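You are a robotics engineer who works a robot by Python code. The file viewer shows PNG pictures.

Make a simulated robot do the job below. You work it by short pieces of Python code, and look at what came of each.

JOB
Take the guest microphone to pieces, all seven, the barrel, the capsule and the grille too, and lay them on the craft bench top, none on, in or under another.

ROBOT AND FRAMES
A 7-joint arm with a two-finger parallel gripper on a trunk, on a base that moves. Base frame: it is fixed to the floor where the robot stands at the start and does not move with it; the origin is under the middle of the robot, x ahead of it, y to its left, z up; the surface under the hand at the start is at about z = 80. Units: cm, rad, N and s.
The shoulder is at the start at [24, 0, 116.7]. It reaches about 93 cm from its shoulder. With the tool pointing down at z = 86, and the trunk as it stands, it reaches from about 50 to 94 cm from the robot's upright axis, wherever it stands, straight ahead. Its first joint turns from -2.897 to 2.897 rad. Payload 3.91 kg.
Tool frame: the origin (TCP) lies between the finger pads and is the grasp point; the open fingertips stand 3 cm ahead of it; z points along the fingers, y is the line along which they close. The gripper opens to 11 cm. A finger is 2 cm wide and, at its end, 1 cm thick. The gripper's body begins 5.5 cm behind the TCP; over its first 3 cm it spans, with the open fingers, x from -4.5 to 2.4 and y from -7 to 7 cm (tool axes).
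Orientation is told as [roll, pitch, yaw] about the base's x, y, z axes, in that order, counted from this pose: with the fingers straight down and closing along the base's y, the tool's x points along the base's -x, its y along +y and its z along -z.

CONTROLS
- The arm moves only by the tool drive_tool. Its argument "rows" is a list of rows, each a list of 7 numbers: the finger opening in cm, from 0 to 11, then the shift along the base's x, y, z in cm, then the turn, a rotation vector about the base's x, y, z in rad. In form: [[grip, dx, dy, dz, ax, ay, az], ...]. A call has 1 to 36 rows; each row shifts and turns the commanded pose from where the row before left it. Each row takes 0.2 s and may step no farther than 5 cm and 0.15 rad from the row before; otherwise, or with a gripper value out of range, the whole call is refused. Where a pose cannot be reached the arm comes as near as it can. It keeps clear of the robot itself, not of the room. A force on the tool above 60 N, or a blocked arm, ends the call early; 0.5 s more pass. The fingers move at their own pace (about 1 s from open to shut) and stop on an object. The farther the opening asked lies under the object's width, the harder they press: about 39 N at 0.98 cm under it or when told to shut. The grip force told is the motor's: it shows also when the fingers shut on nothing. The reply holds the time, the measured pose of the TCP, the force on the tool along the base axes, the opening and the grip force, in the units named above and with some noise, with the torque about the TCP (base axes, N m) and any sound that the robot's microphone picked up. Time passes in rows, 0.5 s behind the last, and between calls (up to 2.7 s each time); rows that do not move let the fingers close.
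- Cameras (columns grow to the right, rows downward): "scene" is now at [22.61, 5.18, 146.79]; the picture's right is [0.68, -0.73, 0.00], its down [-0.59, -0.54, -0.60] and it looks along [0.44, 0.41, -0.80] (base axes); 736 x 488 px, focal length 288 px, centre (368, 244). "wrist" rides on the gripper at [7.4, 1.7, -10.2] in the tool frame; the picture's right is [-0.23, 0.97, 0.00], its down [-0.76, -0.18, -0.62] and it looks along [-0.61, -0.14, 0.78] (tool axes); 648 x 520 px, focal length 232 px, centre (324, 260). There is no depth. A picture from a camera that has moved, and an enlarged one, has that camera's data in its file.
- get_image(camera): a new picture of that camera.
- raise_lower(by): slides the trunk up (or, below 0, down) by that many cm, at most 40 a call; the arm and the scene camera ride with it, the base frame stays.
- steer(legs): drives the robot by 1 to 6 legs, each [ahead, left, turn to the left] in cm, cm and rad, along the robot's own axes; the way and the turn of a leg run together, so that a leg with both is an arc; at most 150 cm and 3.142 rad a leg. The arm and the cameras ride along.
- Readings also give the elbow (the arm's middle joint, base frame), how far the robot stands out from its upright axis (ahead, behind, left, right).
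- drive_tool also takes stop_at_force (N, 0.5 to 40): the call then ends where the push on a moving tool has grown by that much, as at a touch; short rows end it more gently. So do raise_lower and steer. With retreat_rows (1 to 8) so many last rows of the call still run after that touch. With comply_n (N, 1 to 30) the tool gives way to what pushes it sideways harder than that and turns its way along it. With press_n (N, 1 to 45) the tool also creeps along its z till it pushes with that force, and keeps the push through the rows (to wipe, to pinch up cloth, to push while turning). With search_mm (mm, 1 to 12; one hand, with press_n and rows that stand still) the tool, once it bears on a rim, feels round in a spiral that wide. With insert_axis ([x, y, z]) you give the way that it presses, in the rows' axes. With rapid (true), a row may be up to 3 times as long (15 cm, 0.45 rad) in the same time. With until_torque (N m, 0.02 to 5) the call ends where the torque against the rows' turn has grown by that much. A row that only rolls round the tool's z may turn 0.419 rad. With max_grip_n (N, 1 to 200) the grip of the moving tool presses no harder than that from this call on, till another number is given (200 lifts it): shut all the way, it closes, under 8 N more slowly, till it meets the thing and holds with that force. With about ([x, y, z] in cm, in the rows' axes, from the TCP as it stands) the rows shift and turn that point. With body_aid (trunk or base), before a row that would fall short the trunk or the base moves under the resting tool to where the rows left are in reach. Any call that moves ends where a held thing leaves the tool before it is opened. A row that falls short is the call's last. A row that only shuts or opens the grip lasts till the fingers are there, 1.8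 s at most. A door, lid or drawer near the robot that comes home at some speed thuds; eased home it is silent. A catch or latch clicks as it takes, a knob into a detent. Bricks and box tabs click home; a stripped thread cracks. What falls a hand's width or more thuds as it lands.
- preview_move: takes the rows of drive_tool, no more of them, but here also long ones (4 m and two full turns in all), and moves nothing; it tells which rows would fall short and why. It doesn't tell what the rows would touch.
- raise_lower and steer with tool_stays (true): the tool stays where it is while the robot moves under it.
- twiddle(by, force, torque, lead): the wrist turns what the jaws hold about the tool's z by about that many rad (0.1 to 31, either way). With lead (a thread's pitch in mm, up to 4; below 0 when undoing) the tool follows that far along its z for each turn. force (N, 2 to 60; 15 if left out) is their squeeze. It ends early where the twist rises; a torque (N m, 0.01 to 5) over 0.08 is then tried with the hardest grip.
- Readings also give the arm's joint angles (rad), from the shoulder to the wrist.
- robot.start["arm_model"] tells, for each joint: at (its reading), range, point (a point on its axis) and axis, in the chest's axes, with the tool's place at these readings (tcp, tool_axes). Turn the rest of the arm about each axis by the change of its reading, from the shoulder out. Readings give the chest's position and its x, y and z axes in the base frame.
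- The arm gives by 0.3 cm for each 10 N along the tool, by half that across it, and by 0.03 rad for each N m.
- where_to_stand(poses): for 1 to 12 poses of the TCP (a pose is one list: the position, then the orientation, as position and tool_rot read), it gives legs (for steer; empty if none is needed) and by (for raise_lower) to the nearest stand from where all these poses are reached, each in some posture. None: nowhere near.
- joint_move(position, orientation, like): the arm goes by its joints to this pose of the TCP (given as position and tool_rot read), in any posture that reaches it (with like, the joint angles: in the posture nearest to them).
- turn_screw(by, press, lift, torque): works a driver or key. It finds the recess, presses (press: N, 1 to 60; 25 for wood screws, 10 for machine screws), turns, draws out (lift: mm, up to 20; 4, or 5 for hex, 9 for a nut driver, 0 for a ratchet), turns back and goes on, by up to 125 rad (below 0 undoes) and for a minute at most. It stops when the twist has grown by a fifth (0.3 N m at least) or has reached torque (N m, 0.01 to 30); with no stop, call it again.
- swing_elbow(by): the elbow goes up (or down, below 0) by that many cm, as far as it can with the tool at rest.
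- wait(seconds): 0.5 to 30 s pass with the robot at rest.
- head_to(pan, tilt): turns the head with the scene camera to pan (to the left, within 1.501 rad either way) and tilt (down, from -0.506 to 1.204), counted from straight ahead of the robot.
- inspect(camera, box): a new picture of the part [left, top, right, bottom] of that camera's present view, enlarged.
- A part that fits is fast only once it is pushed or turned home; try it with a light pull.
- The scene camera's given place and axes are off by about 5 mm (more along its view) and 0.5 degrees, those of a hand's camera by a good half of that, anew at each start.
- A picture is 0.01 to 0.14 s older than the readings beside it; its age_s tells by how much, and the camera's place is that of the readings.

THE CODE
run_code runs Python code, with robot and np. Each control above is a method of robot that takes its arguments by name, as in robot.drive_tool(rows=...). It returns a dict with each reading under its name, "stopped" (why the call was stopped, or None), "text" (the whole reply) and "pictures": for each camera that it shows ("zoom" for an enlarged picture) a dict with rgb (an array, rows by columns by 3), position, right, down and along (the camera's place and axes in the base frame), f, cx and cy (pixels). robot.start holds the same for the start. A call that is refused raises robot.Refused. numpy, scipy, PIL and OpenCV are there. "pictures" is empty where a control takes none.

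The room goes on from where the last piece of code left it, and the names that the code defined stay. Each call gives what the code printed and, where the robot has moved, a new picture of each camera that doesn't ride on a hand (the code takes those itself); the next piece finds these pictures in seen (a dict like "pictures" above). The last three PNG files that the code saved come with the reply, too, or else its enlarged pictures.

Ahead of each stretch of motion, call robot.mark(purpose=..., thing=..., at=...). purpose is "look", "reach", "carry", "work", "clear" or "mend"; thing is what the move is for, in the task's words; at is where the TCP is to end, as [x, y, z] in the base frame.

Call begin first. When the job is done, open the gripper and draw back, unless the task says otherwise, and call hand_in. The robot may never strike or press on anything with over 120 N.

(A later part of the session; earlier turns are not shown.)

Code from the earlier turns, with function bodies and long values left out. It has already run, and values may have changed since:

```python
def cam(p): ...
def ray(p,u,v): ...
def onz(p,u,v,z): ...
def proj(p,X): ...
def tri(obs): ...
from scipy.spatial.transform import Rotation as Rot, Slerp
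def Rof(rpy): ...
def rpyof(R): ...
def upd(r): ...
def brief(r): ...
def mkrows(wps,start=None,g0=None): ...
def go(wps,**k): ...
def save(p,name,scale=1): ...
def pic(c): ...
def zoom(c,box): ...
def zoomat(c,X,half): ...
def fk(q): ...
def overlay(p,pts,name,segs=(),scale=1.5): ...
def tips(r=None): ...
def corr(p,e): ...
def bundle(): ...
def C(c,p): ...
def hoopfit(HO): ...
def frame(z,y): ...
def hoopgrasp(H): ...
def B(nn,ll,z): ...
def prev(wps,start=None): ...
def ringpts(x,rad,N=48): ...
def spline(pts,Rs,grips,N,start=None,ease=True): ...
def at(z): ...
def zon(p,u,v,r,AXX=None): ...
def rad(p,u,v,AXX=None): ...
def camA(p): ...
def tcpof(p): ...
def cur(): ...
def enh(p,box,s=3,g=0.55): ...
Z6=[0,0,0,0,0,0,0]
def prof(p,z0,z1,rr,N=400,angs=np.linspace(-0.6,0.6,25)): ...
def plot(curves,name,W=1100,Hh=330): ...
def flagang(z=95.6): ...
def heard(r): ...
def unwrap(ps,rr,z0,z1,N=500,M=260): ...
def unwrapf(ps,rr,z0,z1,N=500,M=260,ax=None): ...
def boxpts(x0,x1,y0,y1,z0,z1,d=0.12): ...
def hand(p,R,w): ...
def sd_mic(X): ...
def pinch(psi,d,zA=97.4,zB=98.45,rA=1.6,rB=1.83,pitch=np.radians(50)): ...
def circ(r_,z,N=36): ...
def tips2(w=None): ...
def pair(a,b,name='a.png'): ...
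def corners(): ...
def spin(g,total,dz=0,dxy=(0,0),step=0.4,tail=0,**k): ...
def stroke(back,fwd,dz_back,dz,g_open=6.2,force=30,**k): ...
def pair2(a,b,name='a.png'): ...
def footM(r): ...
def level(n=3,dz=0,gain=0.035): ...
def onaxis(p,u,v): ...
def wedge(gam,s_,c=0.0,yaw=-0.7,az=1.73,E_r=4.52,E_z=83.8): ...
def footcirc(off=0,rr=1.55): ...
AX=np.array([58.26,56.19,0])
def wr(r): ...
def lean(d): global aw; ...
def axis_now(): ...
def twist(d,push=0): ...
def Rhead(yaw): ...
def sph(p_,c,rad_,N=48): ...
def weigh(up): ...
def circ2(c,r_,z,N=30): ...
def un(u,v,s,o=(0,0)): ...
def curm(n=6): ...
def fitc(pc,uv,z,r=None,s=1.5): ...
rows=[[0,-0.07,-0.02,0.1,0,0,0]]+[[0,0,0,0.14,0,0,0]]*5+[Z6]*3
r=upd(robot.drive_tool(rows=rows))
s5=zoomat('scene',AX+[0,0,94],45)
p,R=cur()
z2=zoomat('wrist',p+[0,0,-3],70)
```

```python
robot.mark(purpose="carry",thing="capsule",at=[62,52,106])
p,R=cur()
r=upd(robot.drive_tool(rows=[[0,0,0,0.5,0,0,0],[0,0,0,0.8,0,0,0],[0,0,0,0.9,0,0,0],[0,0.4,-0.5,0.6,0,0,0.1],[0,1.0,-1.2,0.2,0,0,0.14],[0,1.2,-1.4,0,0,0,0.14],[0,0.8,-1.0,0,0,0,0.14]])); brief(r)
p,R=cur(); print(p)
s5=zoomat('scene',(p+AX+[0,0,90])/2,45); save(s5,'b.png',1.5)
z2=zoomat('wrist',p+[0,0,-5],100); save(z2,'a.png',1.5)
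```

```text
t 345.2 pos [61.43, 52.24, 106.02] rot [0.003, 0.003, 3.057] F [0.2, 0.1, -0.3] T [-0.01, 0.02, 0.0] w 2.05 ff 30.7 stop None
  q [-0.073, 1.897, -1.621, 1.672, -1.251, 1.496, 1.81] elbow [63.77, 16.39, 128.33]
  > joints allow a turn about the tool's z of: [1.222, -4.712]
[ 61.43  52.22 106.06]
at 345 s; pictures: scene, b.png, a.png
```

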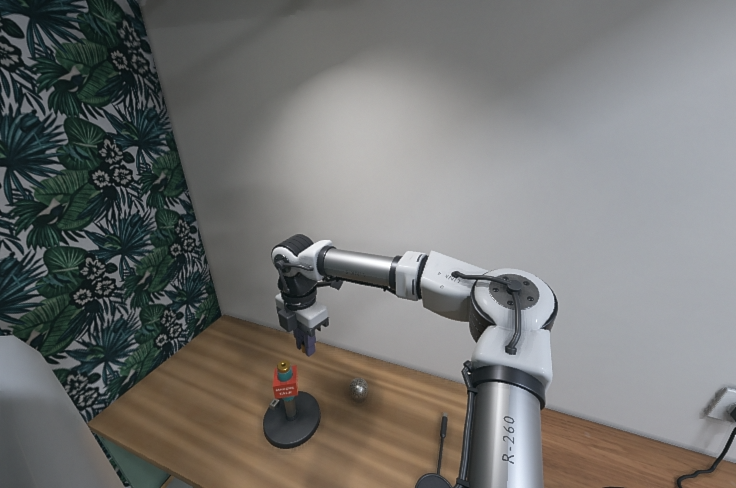

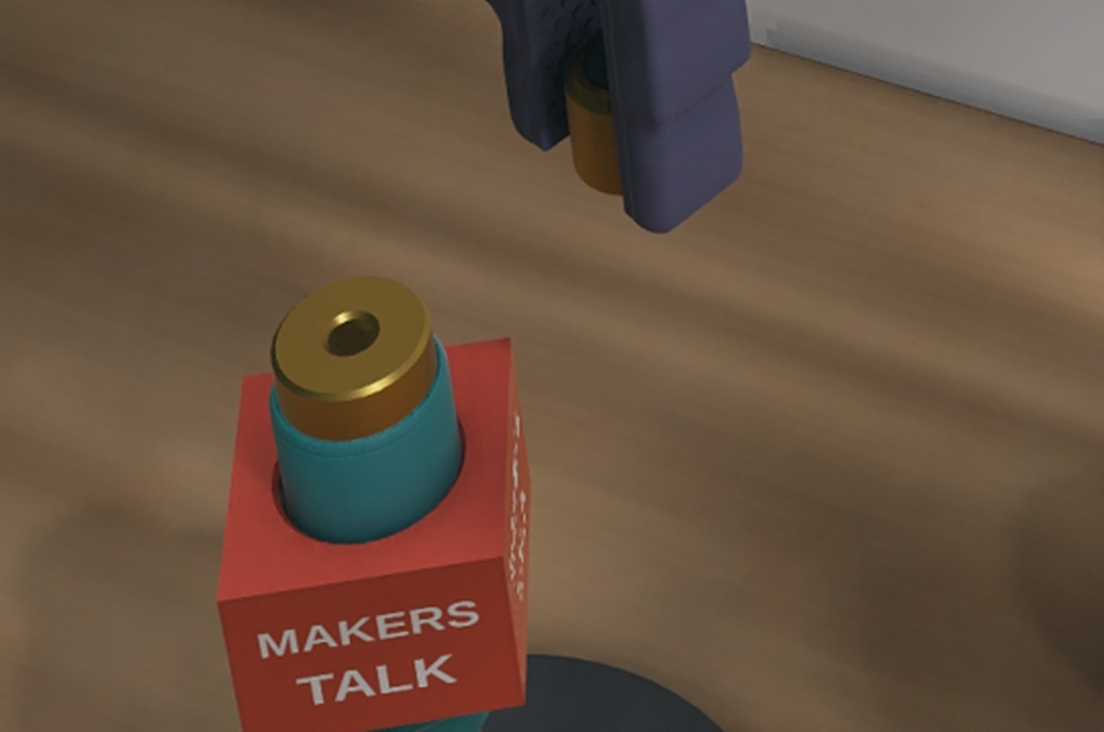

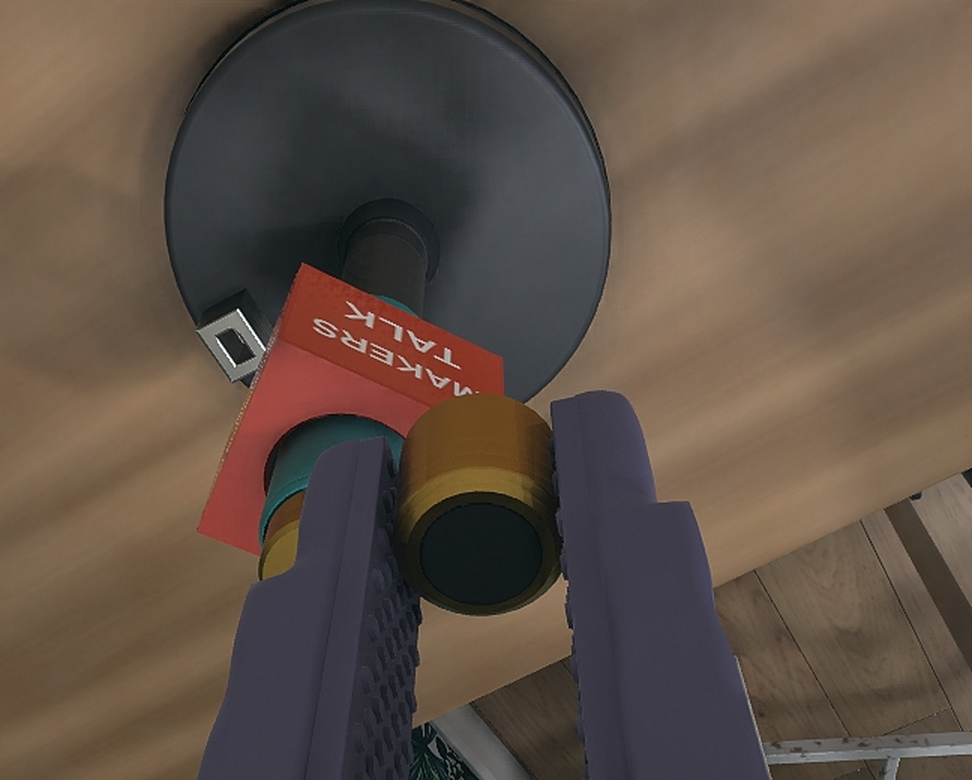

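```python
robot.mark(purpose="carry",thing="capsule",at=[73.5,36,84.0])
rows,Ps,RR=spline([(67,44.5,103.5),(72,38,95),(73.5,36,85.3)],[(1,Rof([0,0,3.06]))],[(0,0),(1,0)],15)
print(robot.preview_move(rows=rows)['text'])
r=upd(robot.drive_tool(rows=rows)); brief(r)
p,R=cur(); print(p,Rot.from_matrix(R@Rof([0,0,3.06]).T).as_rotvec()*1000)
r=upd(robot.drive_tool(rows=[[0,0,0,-0.2,0,0,0]]*11,stop_at_force=2)); brief(r)
p,R=cur(); print(p)
s5=zoomat('scene',p+[0,0,-2],35); save(s5,'b.png',1.5)
z2=zoomat('wrist',p+[0,0,-3],70); save(z2,'a.png',1.2)
```

```text
max step 2.85 0.0 knots [0.   0.31 0.68 1.  ]
every row is in reach
t 348.6 pos [73.5, 36.2, 85.39] rot [0.004, 0.004, 3.053] F [0.1, 0.6, -0.5] T [0.02, -0.05, 0.02] w 2.05 ff 30.8 stop None
  q [0.293, 1.635, -1.899, 1.737, -1.564, 1.241, 1.522] elbow [65.0, 2.91, 117.69]
  > joints allow a turn about the tool's z of: [1.396, -4.363]
[73.5  36.06 85.45] [-4.44 -3.48 -4.99]
t 350.6 pos [73.44, 35.91, 83.98] rot [-0.002, -0.002, 3.053] F [-1.1, -0.6, 0.0] T [0.01, -0.01, 0.07] w 2.05 ff 30.4 stop stopped in row 8: the force on the tool changed by as much as was asked; the commanded pose now lies on the row's line, as far along as the tool got
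  q [0.293, 1.613, -1.918, 1.728, -1.581, 1.218, 1.518] elbow [65.13, 3.2, 116.64]
  > joints allow a turn about the tool's z of: [1.396, -4.363]
  > stopped in row 8: the force on the tool changed by as much as was asked; the commanded pose now lies on the row's line, as far along as the tool got
[73.39 35.95 83.97]
at 351 s; pictures: scene, b.png, a.png
```

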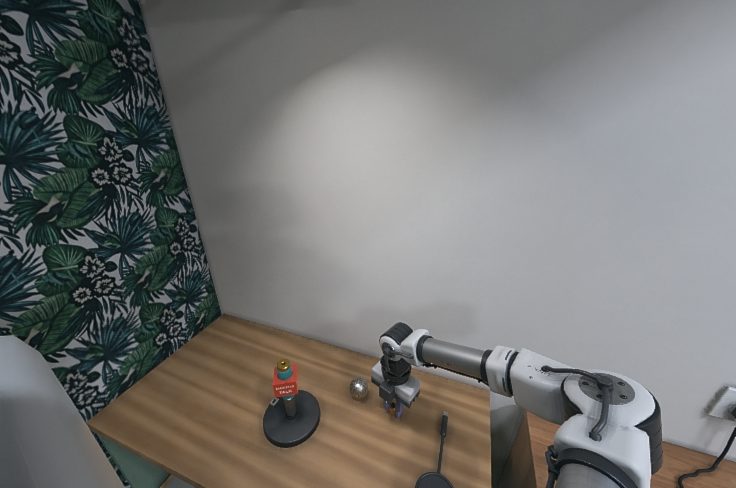

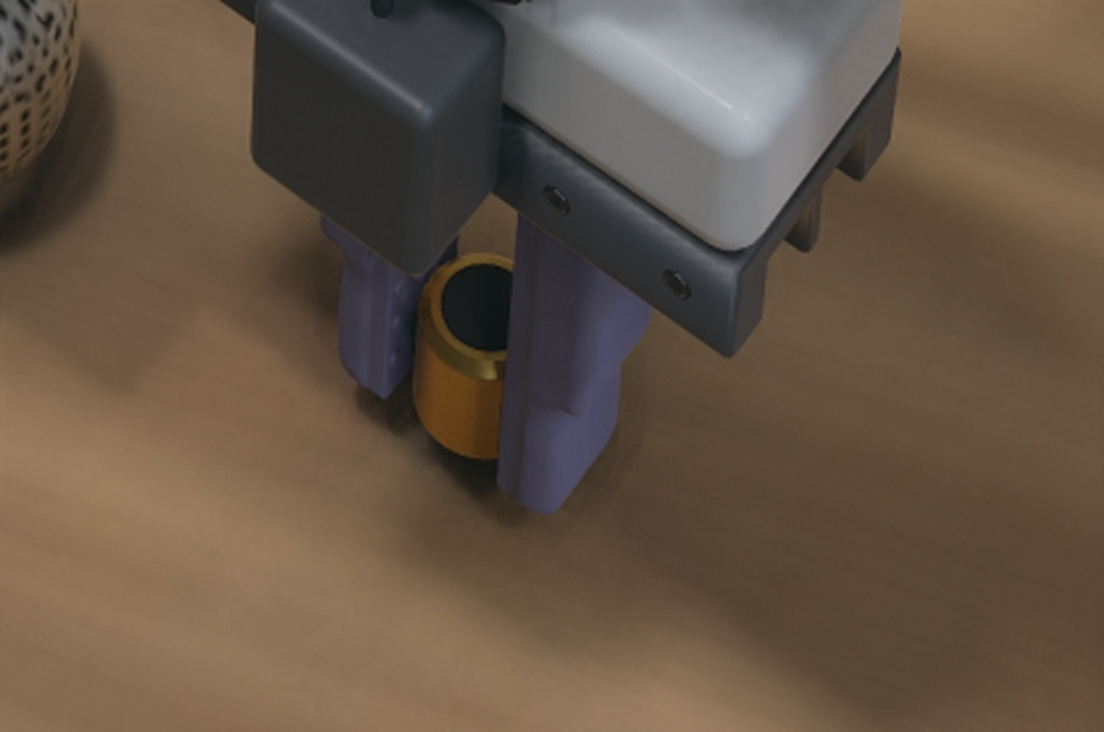

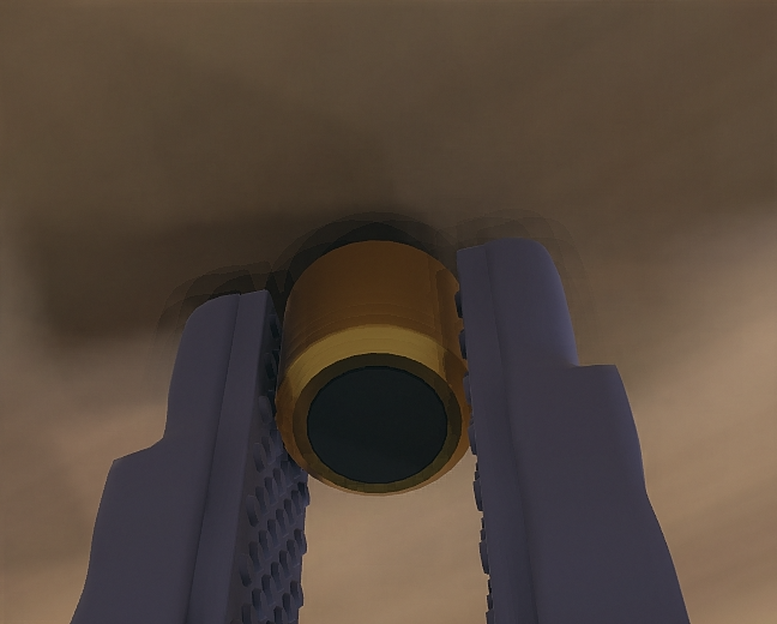

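```python
robot.mark(purpose="clear",thing="capsule",at=[73.4,36,90])
r=upd(robot.drive_tool(rows=[[0,0,0,-0.04,0,0,0],[2.3,0,0,0,0,0,0],[2.7,0,0,0,0,0,0],[3.3,0,0,0,0,0,0],[4,0,0,0.4,0,0,0],[4.5,0,0,1.4,0,0,0],[5,0,0,2.2,0,0,0]])); brief(r)
p,R=cur(); print(p)
s5=zoomat('scene',[73.4,36,82],35); save(s5,'b.png',1.5)
z2=zoomat('wrist',[73.4,36,81.5],70); save(z2,'a.png',1.2)
s6=zoomat('scene',AX+[0,0,94],45); save(s6,'c.png',1.5)
```

```text
t 353.5 pos [73.49, 35.96, 88.3] rot [-0.002, -0.002, 3.053] F [-1.0, 0.3, -0.2] T [-0.01, 0.01, 0.01] w 5.04 ff 0.1 stop None
  q [0.311, 1.672, -1.859, 1.756, -1.52, 1.269, 1.513] elbow [64.95, 2.47, 118.99]
  > joints allow a turn about the tool's z of: [1.396, -4.363]
[73.47 35.99 88.39]
at 354 s; pictures: scene, b.png, a.png, c.png
```

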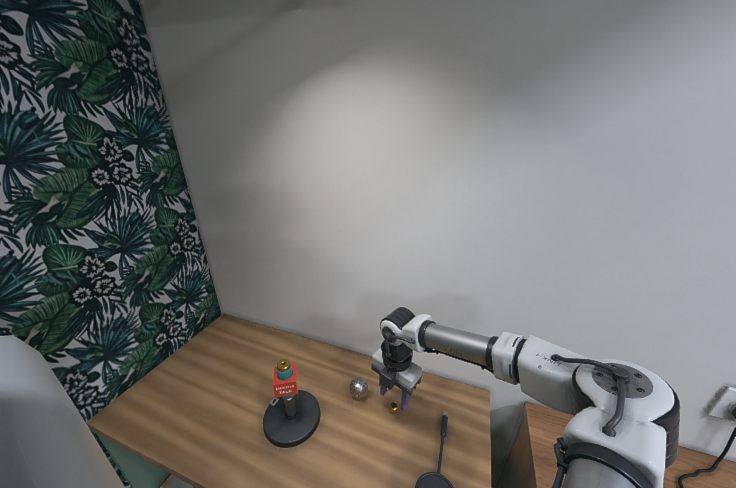

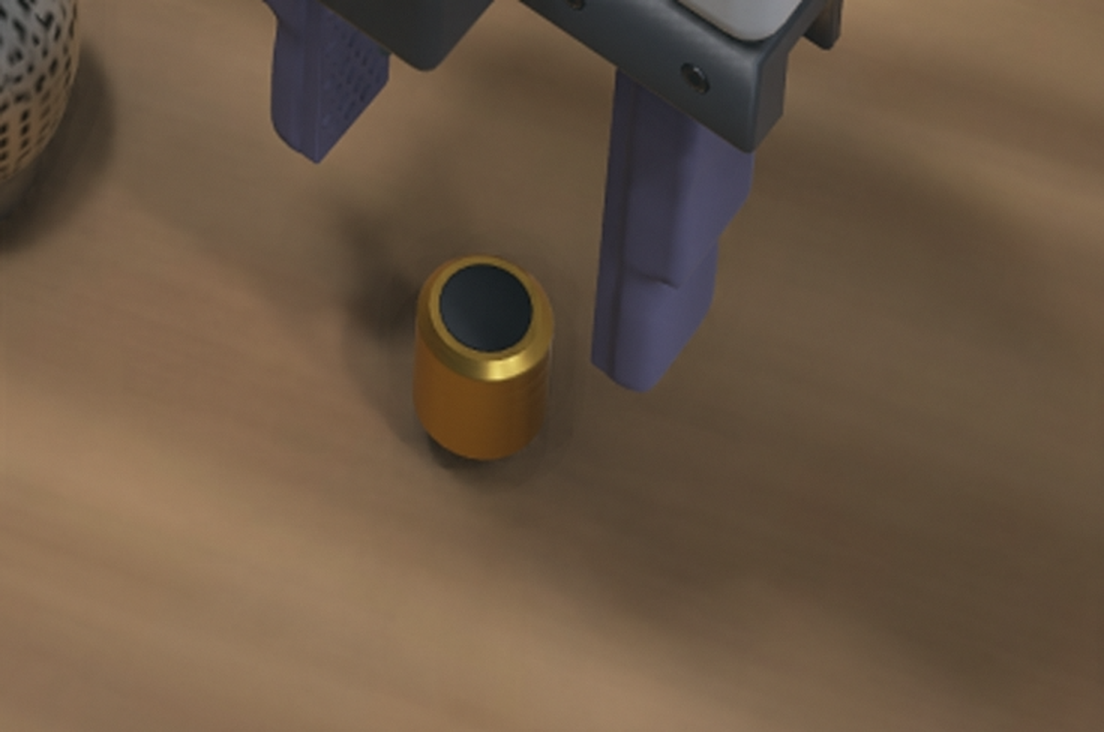

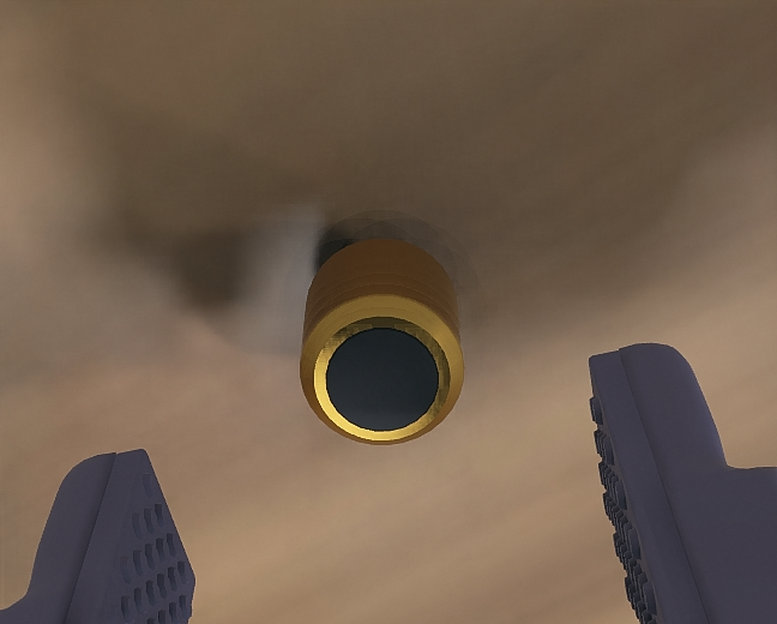

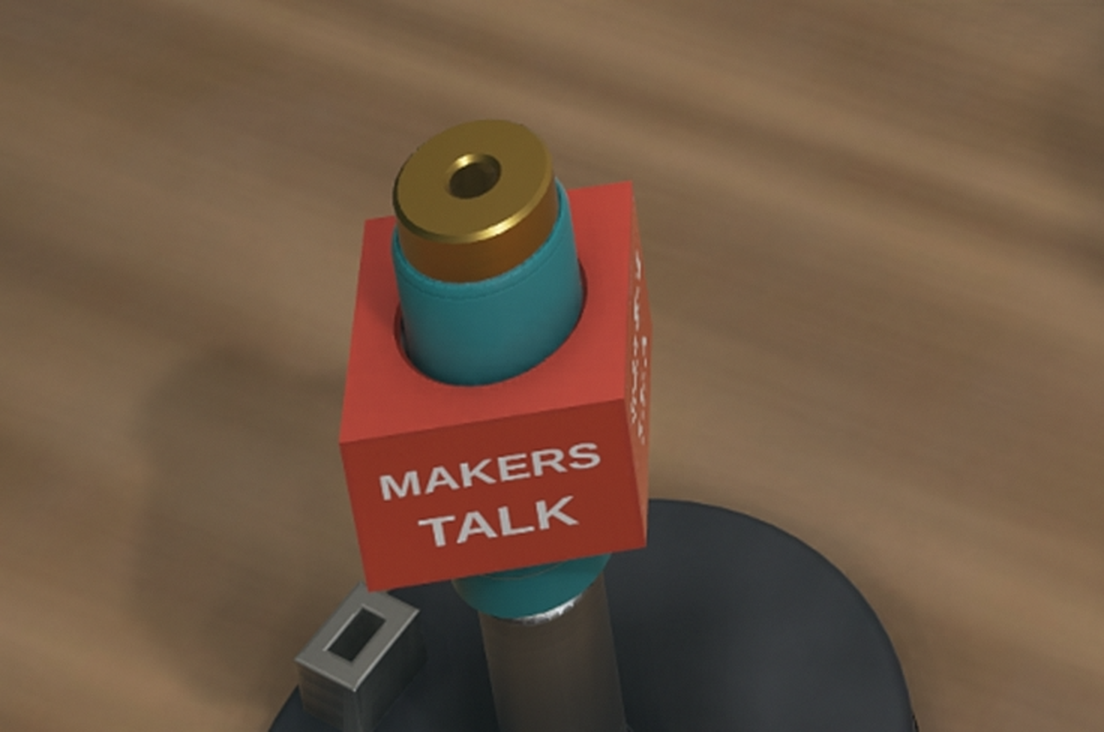

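```python
c6=C('s',s6)
K=np.array([onz(c6,*un(u,v,1.5),95.85) for u,v in [(366,220),(631,182),(623,399),(340,443)]])
print(K,K.mean(0),np.linalg.norm(K-np.roll(K,1,0),axis=1))
E=K-np.roll(K,1,0); ang=np.arctan2(E[:,1],E[:,0])%(np.pi/2); print(ang)
top=onz(c6,*un(474,176,1.5),98.92); print(top)
AX2=np.array([57.97,56.38,0]); off=K.mean(0)-top; print(off)
yawF=ang.mean()+np.pi/2; print(yawF)
```

```text
[[58.2  60.13 95.85]
 [61.69 56.68 95.85]
 [58.24 53.18 95.85]
 [54.75 56.62 95.85]] [58.22 56.65 95.85] [4.92 4.91 4.91 4.9 ]
[0.79 0.79 0.79 0.79]
[58.42 56.82 98.92]
[-0.2  -0.17 -3.07]
2.3631822200282007
at 354 s; pictures: none, as the robot has not moved
```

```python
robot.mark(purpose="reach",thing="flag",at=[57.92,56.33,96.2])
RF=Rof([0,0,2.363])
rows,Ps,RR=spline([(72.3,37.6,94.5),(66.5,45.5,102),(60.3,53.6,103.2),(57.92,56.33,100.6)],[(0.8,RF)],[(0,5),(0.5,7.4),(1,7.4)],17)
print(robot.preview_move(rows=rows)['text'])
r=upd(robot.drive_tool(rows=rows)); brief(r)
p,R=cur(); print(p)
z2=zoomat('wrist',AX2+[0,0,96],100)
sq=[np.r_[57.92+3.47*np.cos(a_),56.33+3.47*np.sin(a_),95.85] for a_ in np.arange(4)*np.pi/2]
overlay(C('w',z2),sq+circ2(AX2,1.3,98.92)+circ2(AX2,0.43,98.92),'a.png')
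```

```text
max step 2.64 0.064 knots [0.   0.19 0.56 0.87 1.  ]
every row is in reach
t 357.3 pos [57.97, 56.45, 100.35] rot [0.002, 0.008, 2.361] F [0.0, -0.6, -0.2] T [-0.01, 0.04, -0.03] w 7.45 ff 0.0 stop None
  q [-0.222, 1.876, -1.752, 1.639, -1.274, 1.384, 2.585] elbow [62.83, 21.1, 126.75]
  > joints allow a turn about the tool's z of: [0.524, -5.585]
[ 57.64  56.4  100.31]
at 357 s; pictures: scene, a.png
```

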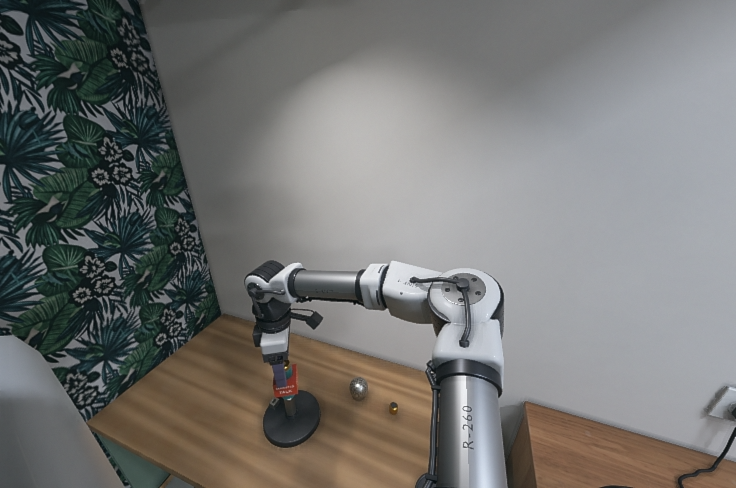

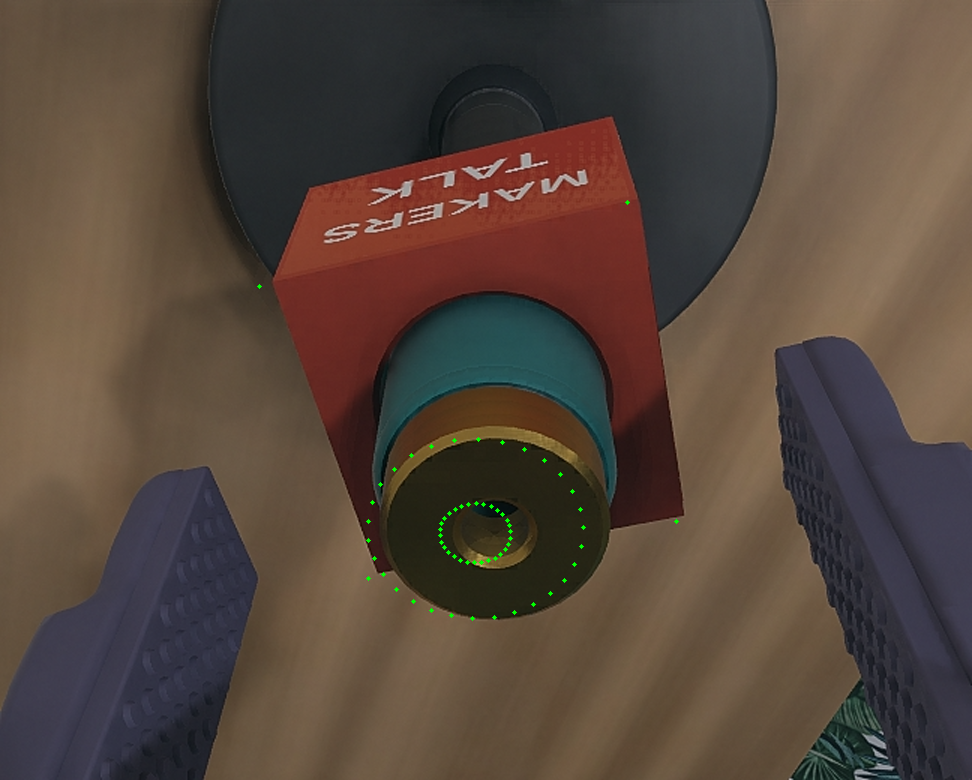

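```python
cz=C('w',z2)
d_top=onz(cz,*un(495,535,1.5),98.92)-p
Kf=np.array([onz(cz,*un(u,v,1.5),95.85) for u,v in [(273,280),(638,197),(683,514),(378,572)]])
d_flag=Kf.mean(0)-p
print(d_top,d_flag,np.linalg.norm(Kf-np.roll(Kf,1,0),axis=1))
d=(d_top+d_flag)/2
rows=[[7.0,d[0]/2,d[1]/2,-1.3,0,0,0],[6.6,d[0]/2,d[1]/2,-1.4,0,0,0],[6.3,0,0,-0.9,0,0,0],[6.0,0,0,-0.5,0,0,0],Z6]
r=upd(robot.drive_tool(rows=rows,max_grip_n=12)); brief(r)
z2=zoomat('wrist',AX2+[0,0,96],130); save(z2,'a.png',1.2)
```

```text
[ 0.11 -0.13 -1.39] [ 0.21 -0.23 -4.46] [4.86 4.84 4.85 4.83]
t 359.8 pos [58.07, 56.39, 95.99] rot [0.004, 0.01, 2.363] F [-0.7, -0.6, 0.3] T [-0.03, 0.0, 0.02] w 4.97 ff 9.4 stop None
  q [-0.232, 1.824, -1.81, 1.648, -1.33, 1.328, 2.597] elbow [62.92, 21.46, 124.94]
  > joints allow a turn about the tool's z of: [0.524, -5.585]
at 360 s; pictures: scene, a.png
```

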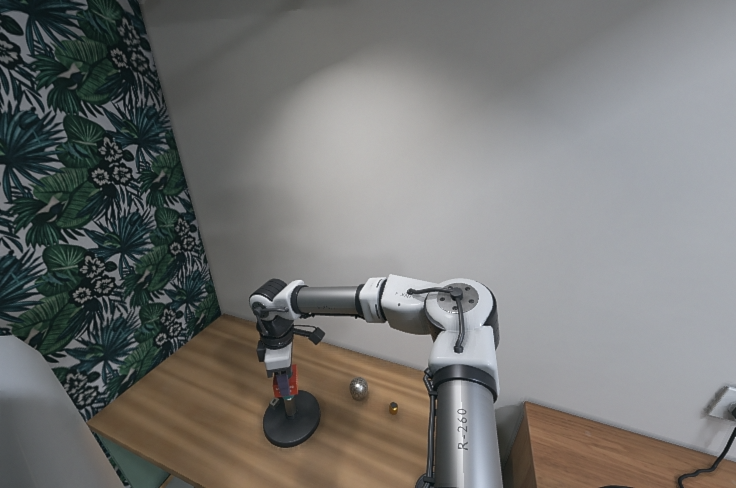

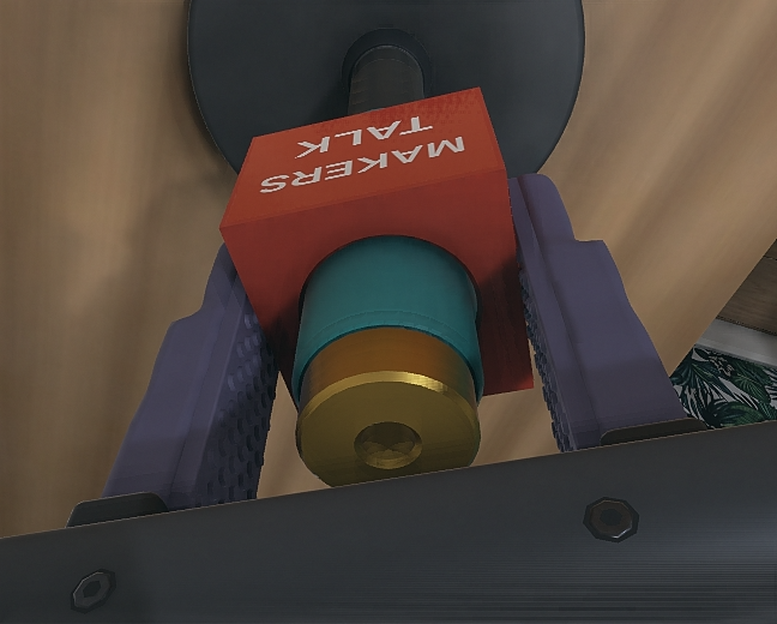

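```python
robot.mark(purpose="carry",thing="flag",at=[63,33.5,83.5])
r=upd(robot.drive_tool(rows=[[0,0,0,0.5,0,0,0]]*15,stop_at_force=7)); brief(r)
p,R=cur(); print(p)
s6=zoomat('scene',AX+[0,0,98],45); save(s6,'c.png',1.2)
```

```text
t 363.3 pos [58.22, 56.13, 103.64] rot [0.004, 0.008, 2.363] F [-0.4, -0.8, -0.5] T [-0.01, 0.02, -0.05] w 4.97 ff 9.0 stop None
  q [-0.206, 1.906, -1.696, 1.627, -1.241, 1.442, 2.567] elbow [62.59, 20.57, 128.19]
  > joints allow a turn about the tool's z of: [0.524, -5.585]
[ 57.92  56.21 103.82]
at 363 s; pictures: scene, c.png
```

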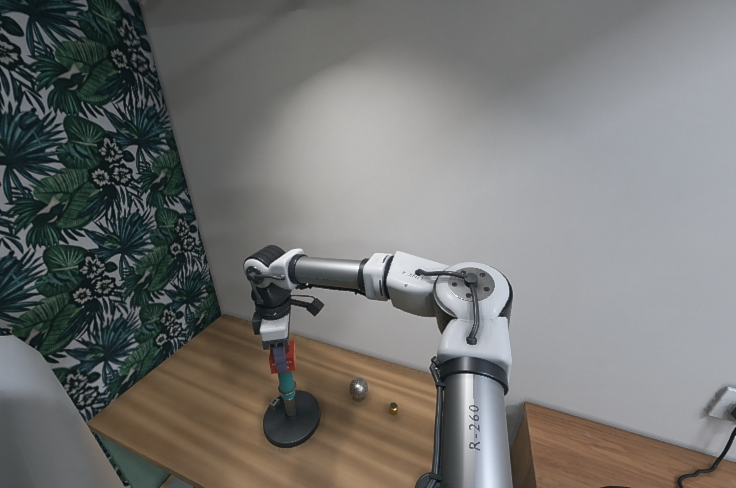

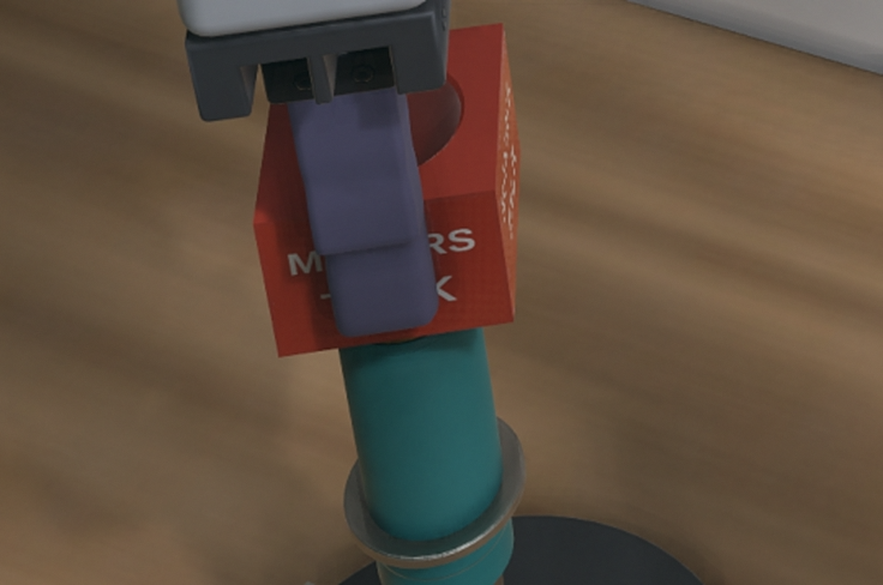

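```python
rows,Ps,RR=spline([(58.8,51.5,104.2),(61,41,99),(62.8,34.5,90),(63,33.5,84.4)],[(1,RF)],[(0,0),(1,0)],15)
print(robot.preview_move(rows=rows)['text'])
r=upd(robot.drive_tool(rows=rows)); brief(r)
r=upd(robot.drive_tool(rows=[[0,0,0,-0.22,0,0,0]]*7,stop_at_force=2.5)); brief(r)
p,R=cur(); print(p)
s5=zoomat('scene',p+[0,0,-2],45); save(s5,'b.png',1.2)
```

```text
max step 2.86 0.001 knots [0.   0.14 0.5  0.83 1.  ]
every row is in reach
t 366.7 pos [63.0, 33.5, 84.39] rot [0.001, -0.004, 2.363] F [0.0, 0.1, -0.8] T [0.02, -0.01, -0.01] w 4.97 ff 9.3 stop None
  q [0.353, 1.726, -1.993, 2.089, -1.642, 1.126, 2.498] elbow [64.4, 0.73, 120.44]
  > joints allow a turn about the tool's z of: [0.524, -5.411]
t 367.7 pos [63.0, 33.49, 84.37] rot [0.001, -0.002, 2.363] F [-0.3, -0.5, 1.2] T [-0.02, 0.06, -0.02] w 4.97 ff 9.5 stop stopped in row 2: the force on the tool changed by as much as was asked; the commanded pose now lies on the row's line, as far along as the tool got
  q [0.353, 1.726, -1.993, 2.089, -1.644, 1.127, 2.499] elbow [64.4, 0.73, 120.44]
  > joints allow a turn about the tool's z of: [0.524, -5.411]
  > stopped in row 2: the force on the tool changed by as much as was asked; the commanded pose now lies on the row's line, as far along as the tool got
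[63.03 33.42 84.31]
at 368 s; pictures: scene, b.png
```

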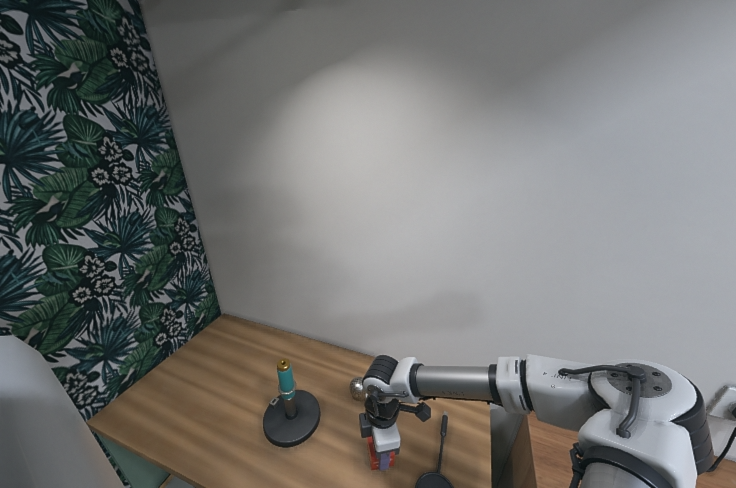

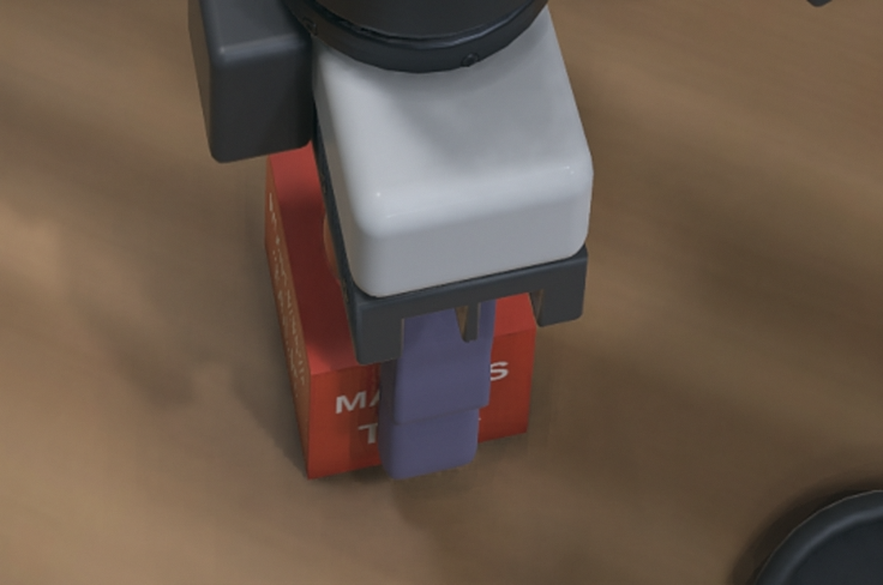

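```python
for top_,bot in [(K[2],(646,547)),(K[3],(367,591))]:
    zs=np.linspace(90,95,501); e=[np.linalg.norm(proj(c6,np.r_[top_[:2],z])-np.array(un(*bot,1.5))) for z in zs]
    print('height',95.85-zs[np.argmin(e)],min(e))
r=upd(robot.wait(seconds=0.5)); print(r['mean force'],r['position'])
z2=zoomat('wrist',p+[0,0,-2],110); 
p,R=cur()
sq=[np.r_[p[0]+3.47*np.cos(a_),p[1]+3.47*np.sin(a_),z] for a_ in np.arange(4)*np.pi/2 for z in (80,84.2)]
overlay(C('w',z2),sq,'a.png')
```

```text
height 3.9599999999999937 0.9592554808684927
height 3.9199999999999875 1.462094175441974
[-0.32, 0.44, 0.0] [63.0, 33.49, 84.37]
at 368 s; pictures: scene, a.png
```

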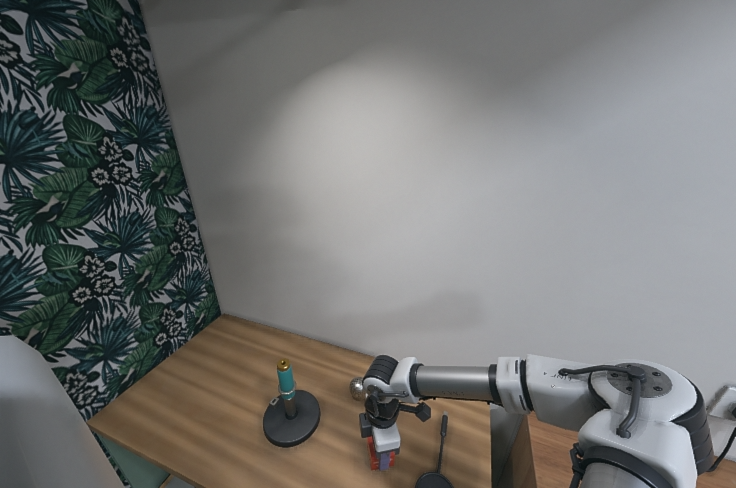

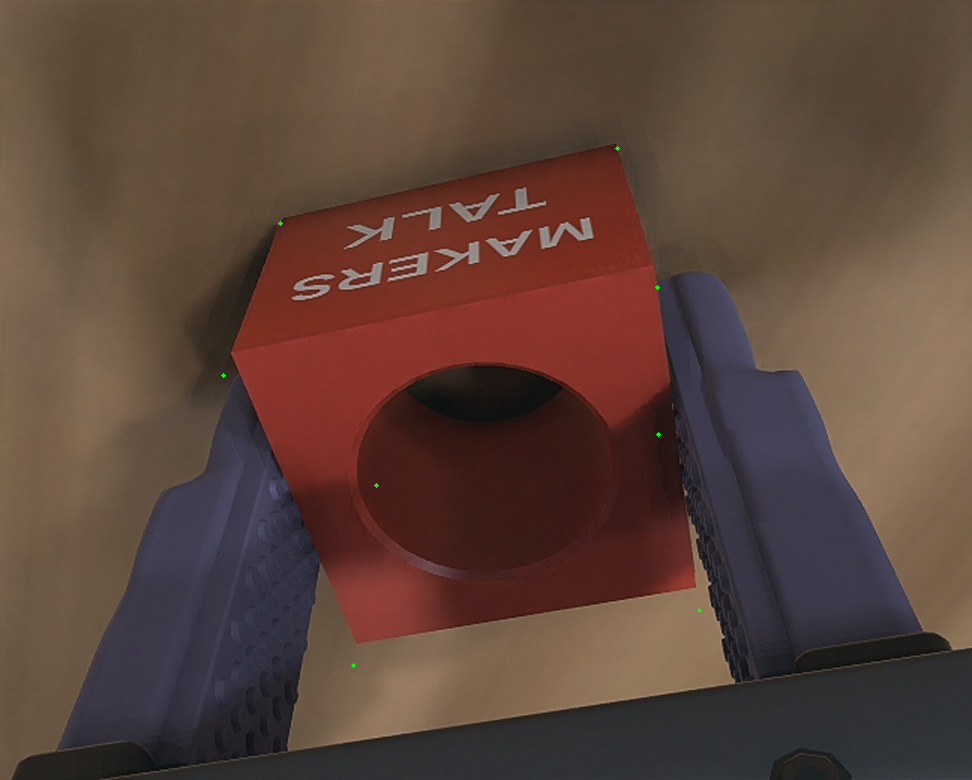

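```python
robot.mark(purpose="clear",thing="flag",at=[63,33.5,89])
r=upd(robot.drive_tool(rows=[[6.6,0,0,0,0,0,0]]));
robot.mark(purpose="reach",thing="barrel",at=[57.97,56.38,97.5])
RB=Rof([0,0,2.27])
rows,Ps,RR=spline([(63,33.6,88.5),(62.3,37,96),(60.3,46,103),(58.4,54.2,104),(57.97,56.38,101.8)],[(0.3,RF),(0.8,RB)],[(0,6.8),(0.3,6.8),(0.6,5.2),(1,5.2)],17)
print(robot.preview_move(rows=rows)['text'])
r=upd(robot.drive_tool(rows=rows)); brief(r)
p,R=cur(); print(p)
z2=zoomat('wrist',AX2+[0,0,96],100)
overlay(C('w',z2),circ2(p,1.3,98.92)+circ2(p,0.43,98.92)+circ2(p,2.0,91.8),'a.png')
```

```text
max step 2.83 0.014 knots [0.   0.12 0.35 0.67 0.91 1.  ]
every row is in reach
t 372.9 pos [58.1, 56.43, 101.67] rot [-0.001, 0.002, 2.265] F [-1.1, -0.1, -0.4] T [0.0, 0.02, 0.02] w 5.31 ff 0.2 stop None
  q [-0.218, 1.906, -1.747, 1.627, -1.243, 1.388, 2.662] elbow [62.46, 20.9, 127.85]
  > joints allow a turn about the tool's z of: [0.349, -5.585]
[ 58.1   56.56 101.64]
at 373 s; pictures: scene, a.png
```

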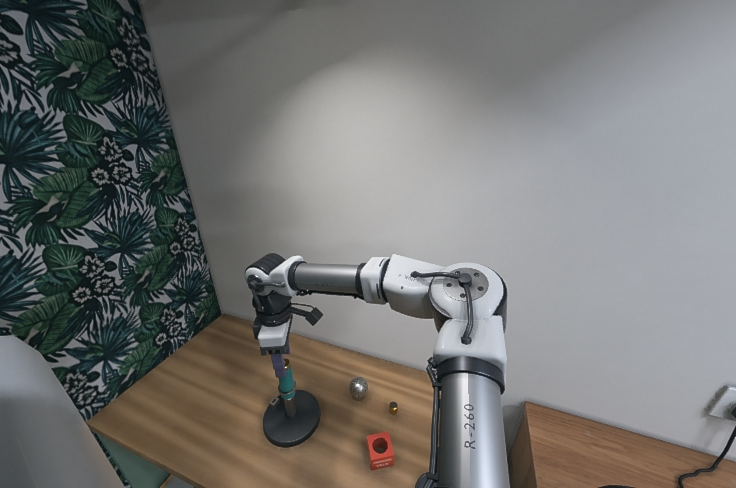

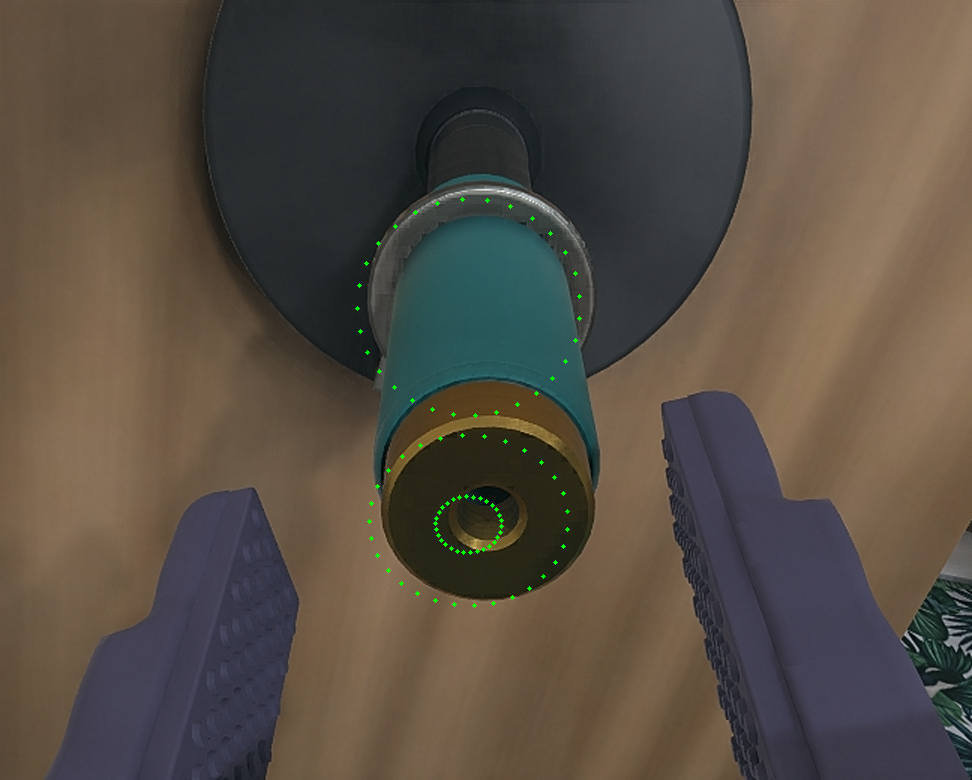

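```python
cz=C('w',z2)
d=onz(cz,*un(488,518,1.5),98.92)-p; print(d)
rows=[[5.0,d[0]/2,d[1]/2,-1.3,0,0,0],[4.6,d[0]/2,d[1]/2,-1.4,0,0,0],[4.3,0,0,-1.0,0,0,0],[4.0,0,0,-0.5,0,0,0],Z6,Z6,Z6]
r=upd(robot.drive_tool(rows=rows,max_grip_n=22)); brief(r)
```

```text
[-0.18 -0.21 -2.72]
t 375.0 pos [57.91, 56.21, 97.59] rot [-0.004, -0.005, 2.265] F [2.4, 1.8, 0.5] T [-0.04, 0.0, 0.01] w 3.14 ff 18.6 stop None
  q [-0.218, 1.859, -1.799, 1.656, -1.297, 1.323, 2.686] elbow [62.75, 21.08, 125.72]
  > mean force: [2.48, 2.16, 0.15]
  > joints allow a turn about the tool's z of: [0.349, -5.585]
at 375 s; pictures: scene
```

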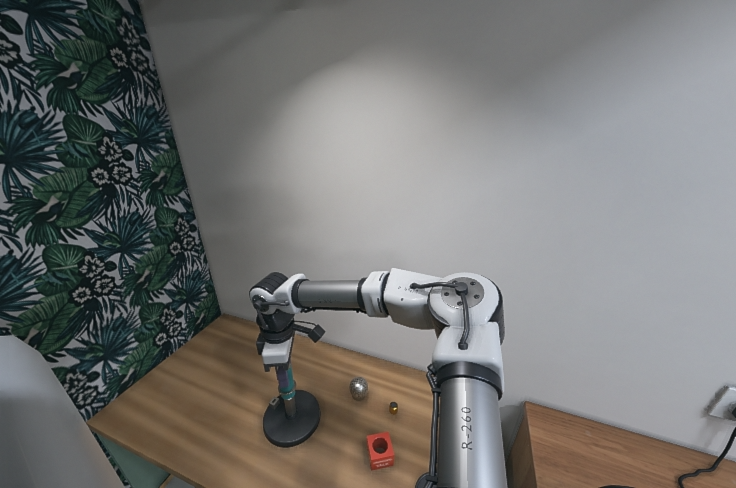

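```python
robot.mark(purpose="work",thing="barrel",at=[57.96,56.27,98.0])
n=14
rows=[[0,0.05 if i==0 else 0,0.05 if i==0 else 0,0.36/n,0,0,5.42/n] for i in range(n)]+[[0,0,0,0.15,0,0,0]]*2+[Z6]*3
r=upd(robot.drive_tool(rows=rows)); brief(r)
s5=zoomat('scene',AX+[0,0,91],35); save(s5,'b.png',1.2)
```

```text
t 378.9 pos [58.03, 56.41, 98.12] rot [0.002, -0.005, 1.403] F [-0.7, 0.1, -1.3] T [0.04, 0.0, -0.02] w 3.14 ff 19.6 stop None
  q [-0.192, 1.653, -1.59, 1.653, -1.492, 1.539, -2.7] elbow [64.45, 20.77, 119.32]
  > mean force: [-0.01, -0.09, -1.98]
  > joints allow a turn about the tool's z of: [5.76, -0.175]
at 379 s; pictures: scene, b.png
```

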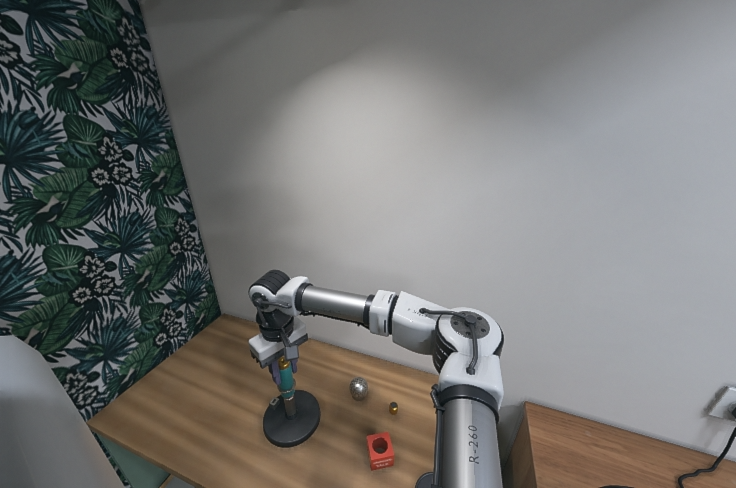

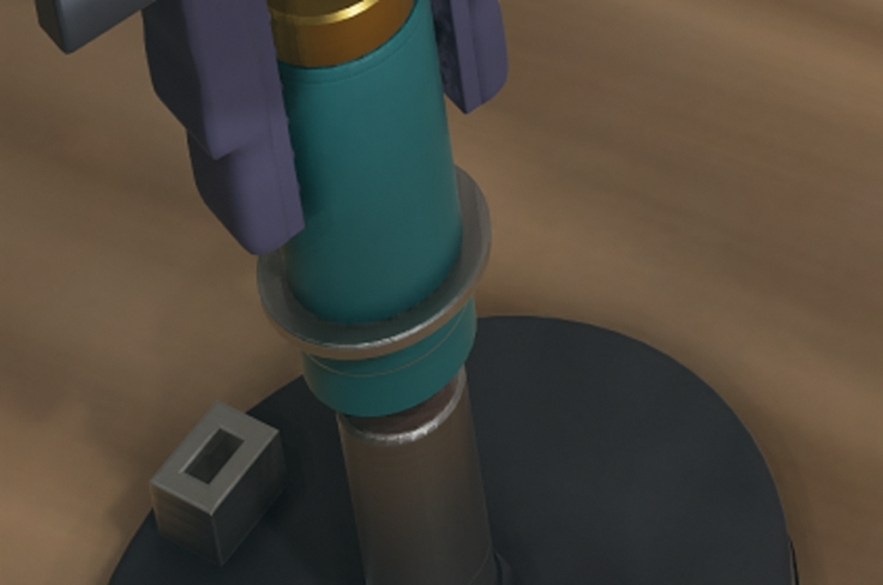

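```python
robot.mark(purpose="carry",thing="barrel",at=[72,58,88.5])
r=upd(robot.drive_tool(rows=[[0,0,0,0.4,0,0,0],[0,0,0,0.6,0,0,-0.05],[0,0,0,0.7,0,0,-0.1]]))
print(r['position'],r['contact_force'],r['stopped'])
p,R=cur(); y0=rpyof(R)[2]; print(p,y0)
rows,Ps,RR=spline([(62,56.8,100.8),(69,57.7,97.5),(71.8,58,92),(72,58,89.4)],[(0.5,Rof([0,0,y0-1.05])),(1,Rof([0,0,y0-2.1]))],[(0,0),(1,0)],18)
print(robot.preview_move(rows=rows)['text'])
r=upd(robot.drive_tool(rows=rows)); brief(r)
r=upd(robot.drive_tool(rows=[[0,0,0,-0.2,0,0,0]]*8,stop_at_force=3)); brief(r)
p,R=cur(); print(p,Rot.from_matrix(R@Rof([0,0,y0-2.1]).T).as_rotvec()*1000)
s5=zoomat('scene',p+[0,0,-4],45); save(s5,'b.png',1.2)
z2=zoomat('wrist',p+[0,0,-3],130)
overlay(C('w',z2),circ2(p,1.3,p[2]+1.33)+circ2(p,2.0,p[2]-5.8)+circ2(p,1.55,80),'a.png')
```

```text
[57.96, 56.31, 100.03] [0.1, -0.7, -1.5] None
[ 57.85  56.21 100.13] 1.2538039866833435
max step 1.55 0.146 knots [0.   0.2  0.58 0.87 1.  ]
every row is in reach
t 383.9 pos [72.05, 58.12, 89.11] rot [0.001, 0.004, -0.848] F [0.4, -0.4, -1.8] T [-0.03, 0.02, 0.01] w 3.14 ff 18.8 stop None
  q [-0.274, 1.557, -1.731, 1.154, -1.517, 1.415, -0.866] elbow [63.62, 23.3, 114.83]
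  > joints allow a turn about the tool's z of: [3.84, -2.094]
t 385.6 pos [72.07, 58.0, 88.36] rot [0.001, 0.002, -0.847] F [-0.3, -0.2, 0.8] T [-0.04, 0.03, 0.01] w 3.14 ff 19.0 stop stopped in row 6: the force on the tool changed by as much as was asked; the commanded pose now lies on the row's line, as far along as the tool got
  q [-0.278, 1.548, -1.738, 1.148, -1.522, 1.405, -0.869] elbow [63.66, 23.52, 114.7]
  > joints allow a turn about the tool's z of: [3.84, -2.094]
  > stopped in row 6: the force on the tool changed by as much as was asked; the commanded pose now lies on the row's line, as far along as the tool got
[72.06 58.15 88.53] [ 2.98  1.07 -0.01]
at 386 s; pictures: scene, b.png, a.png
```

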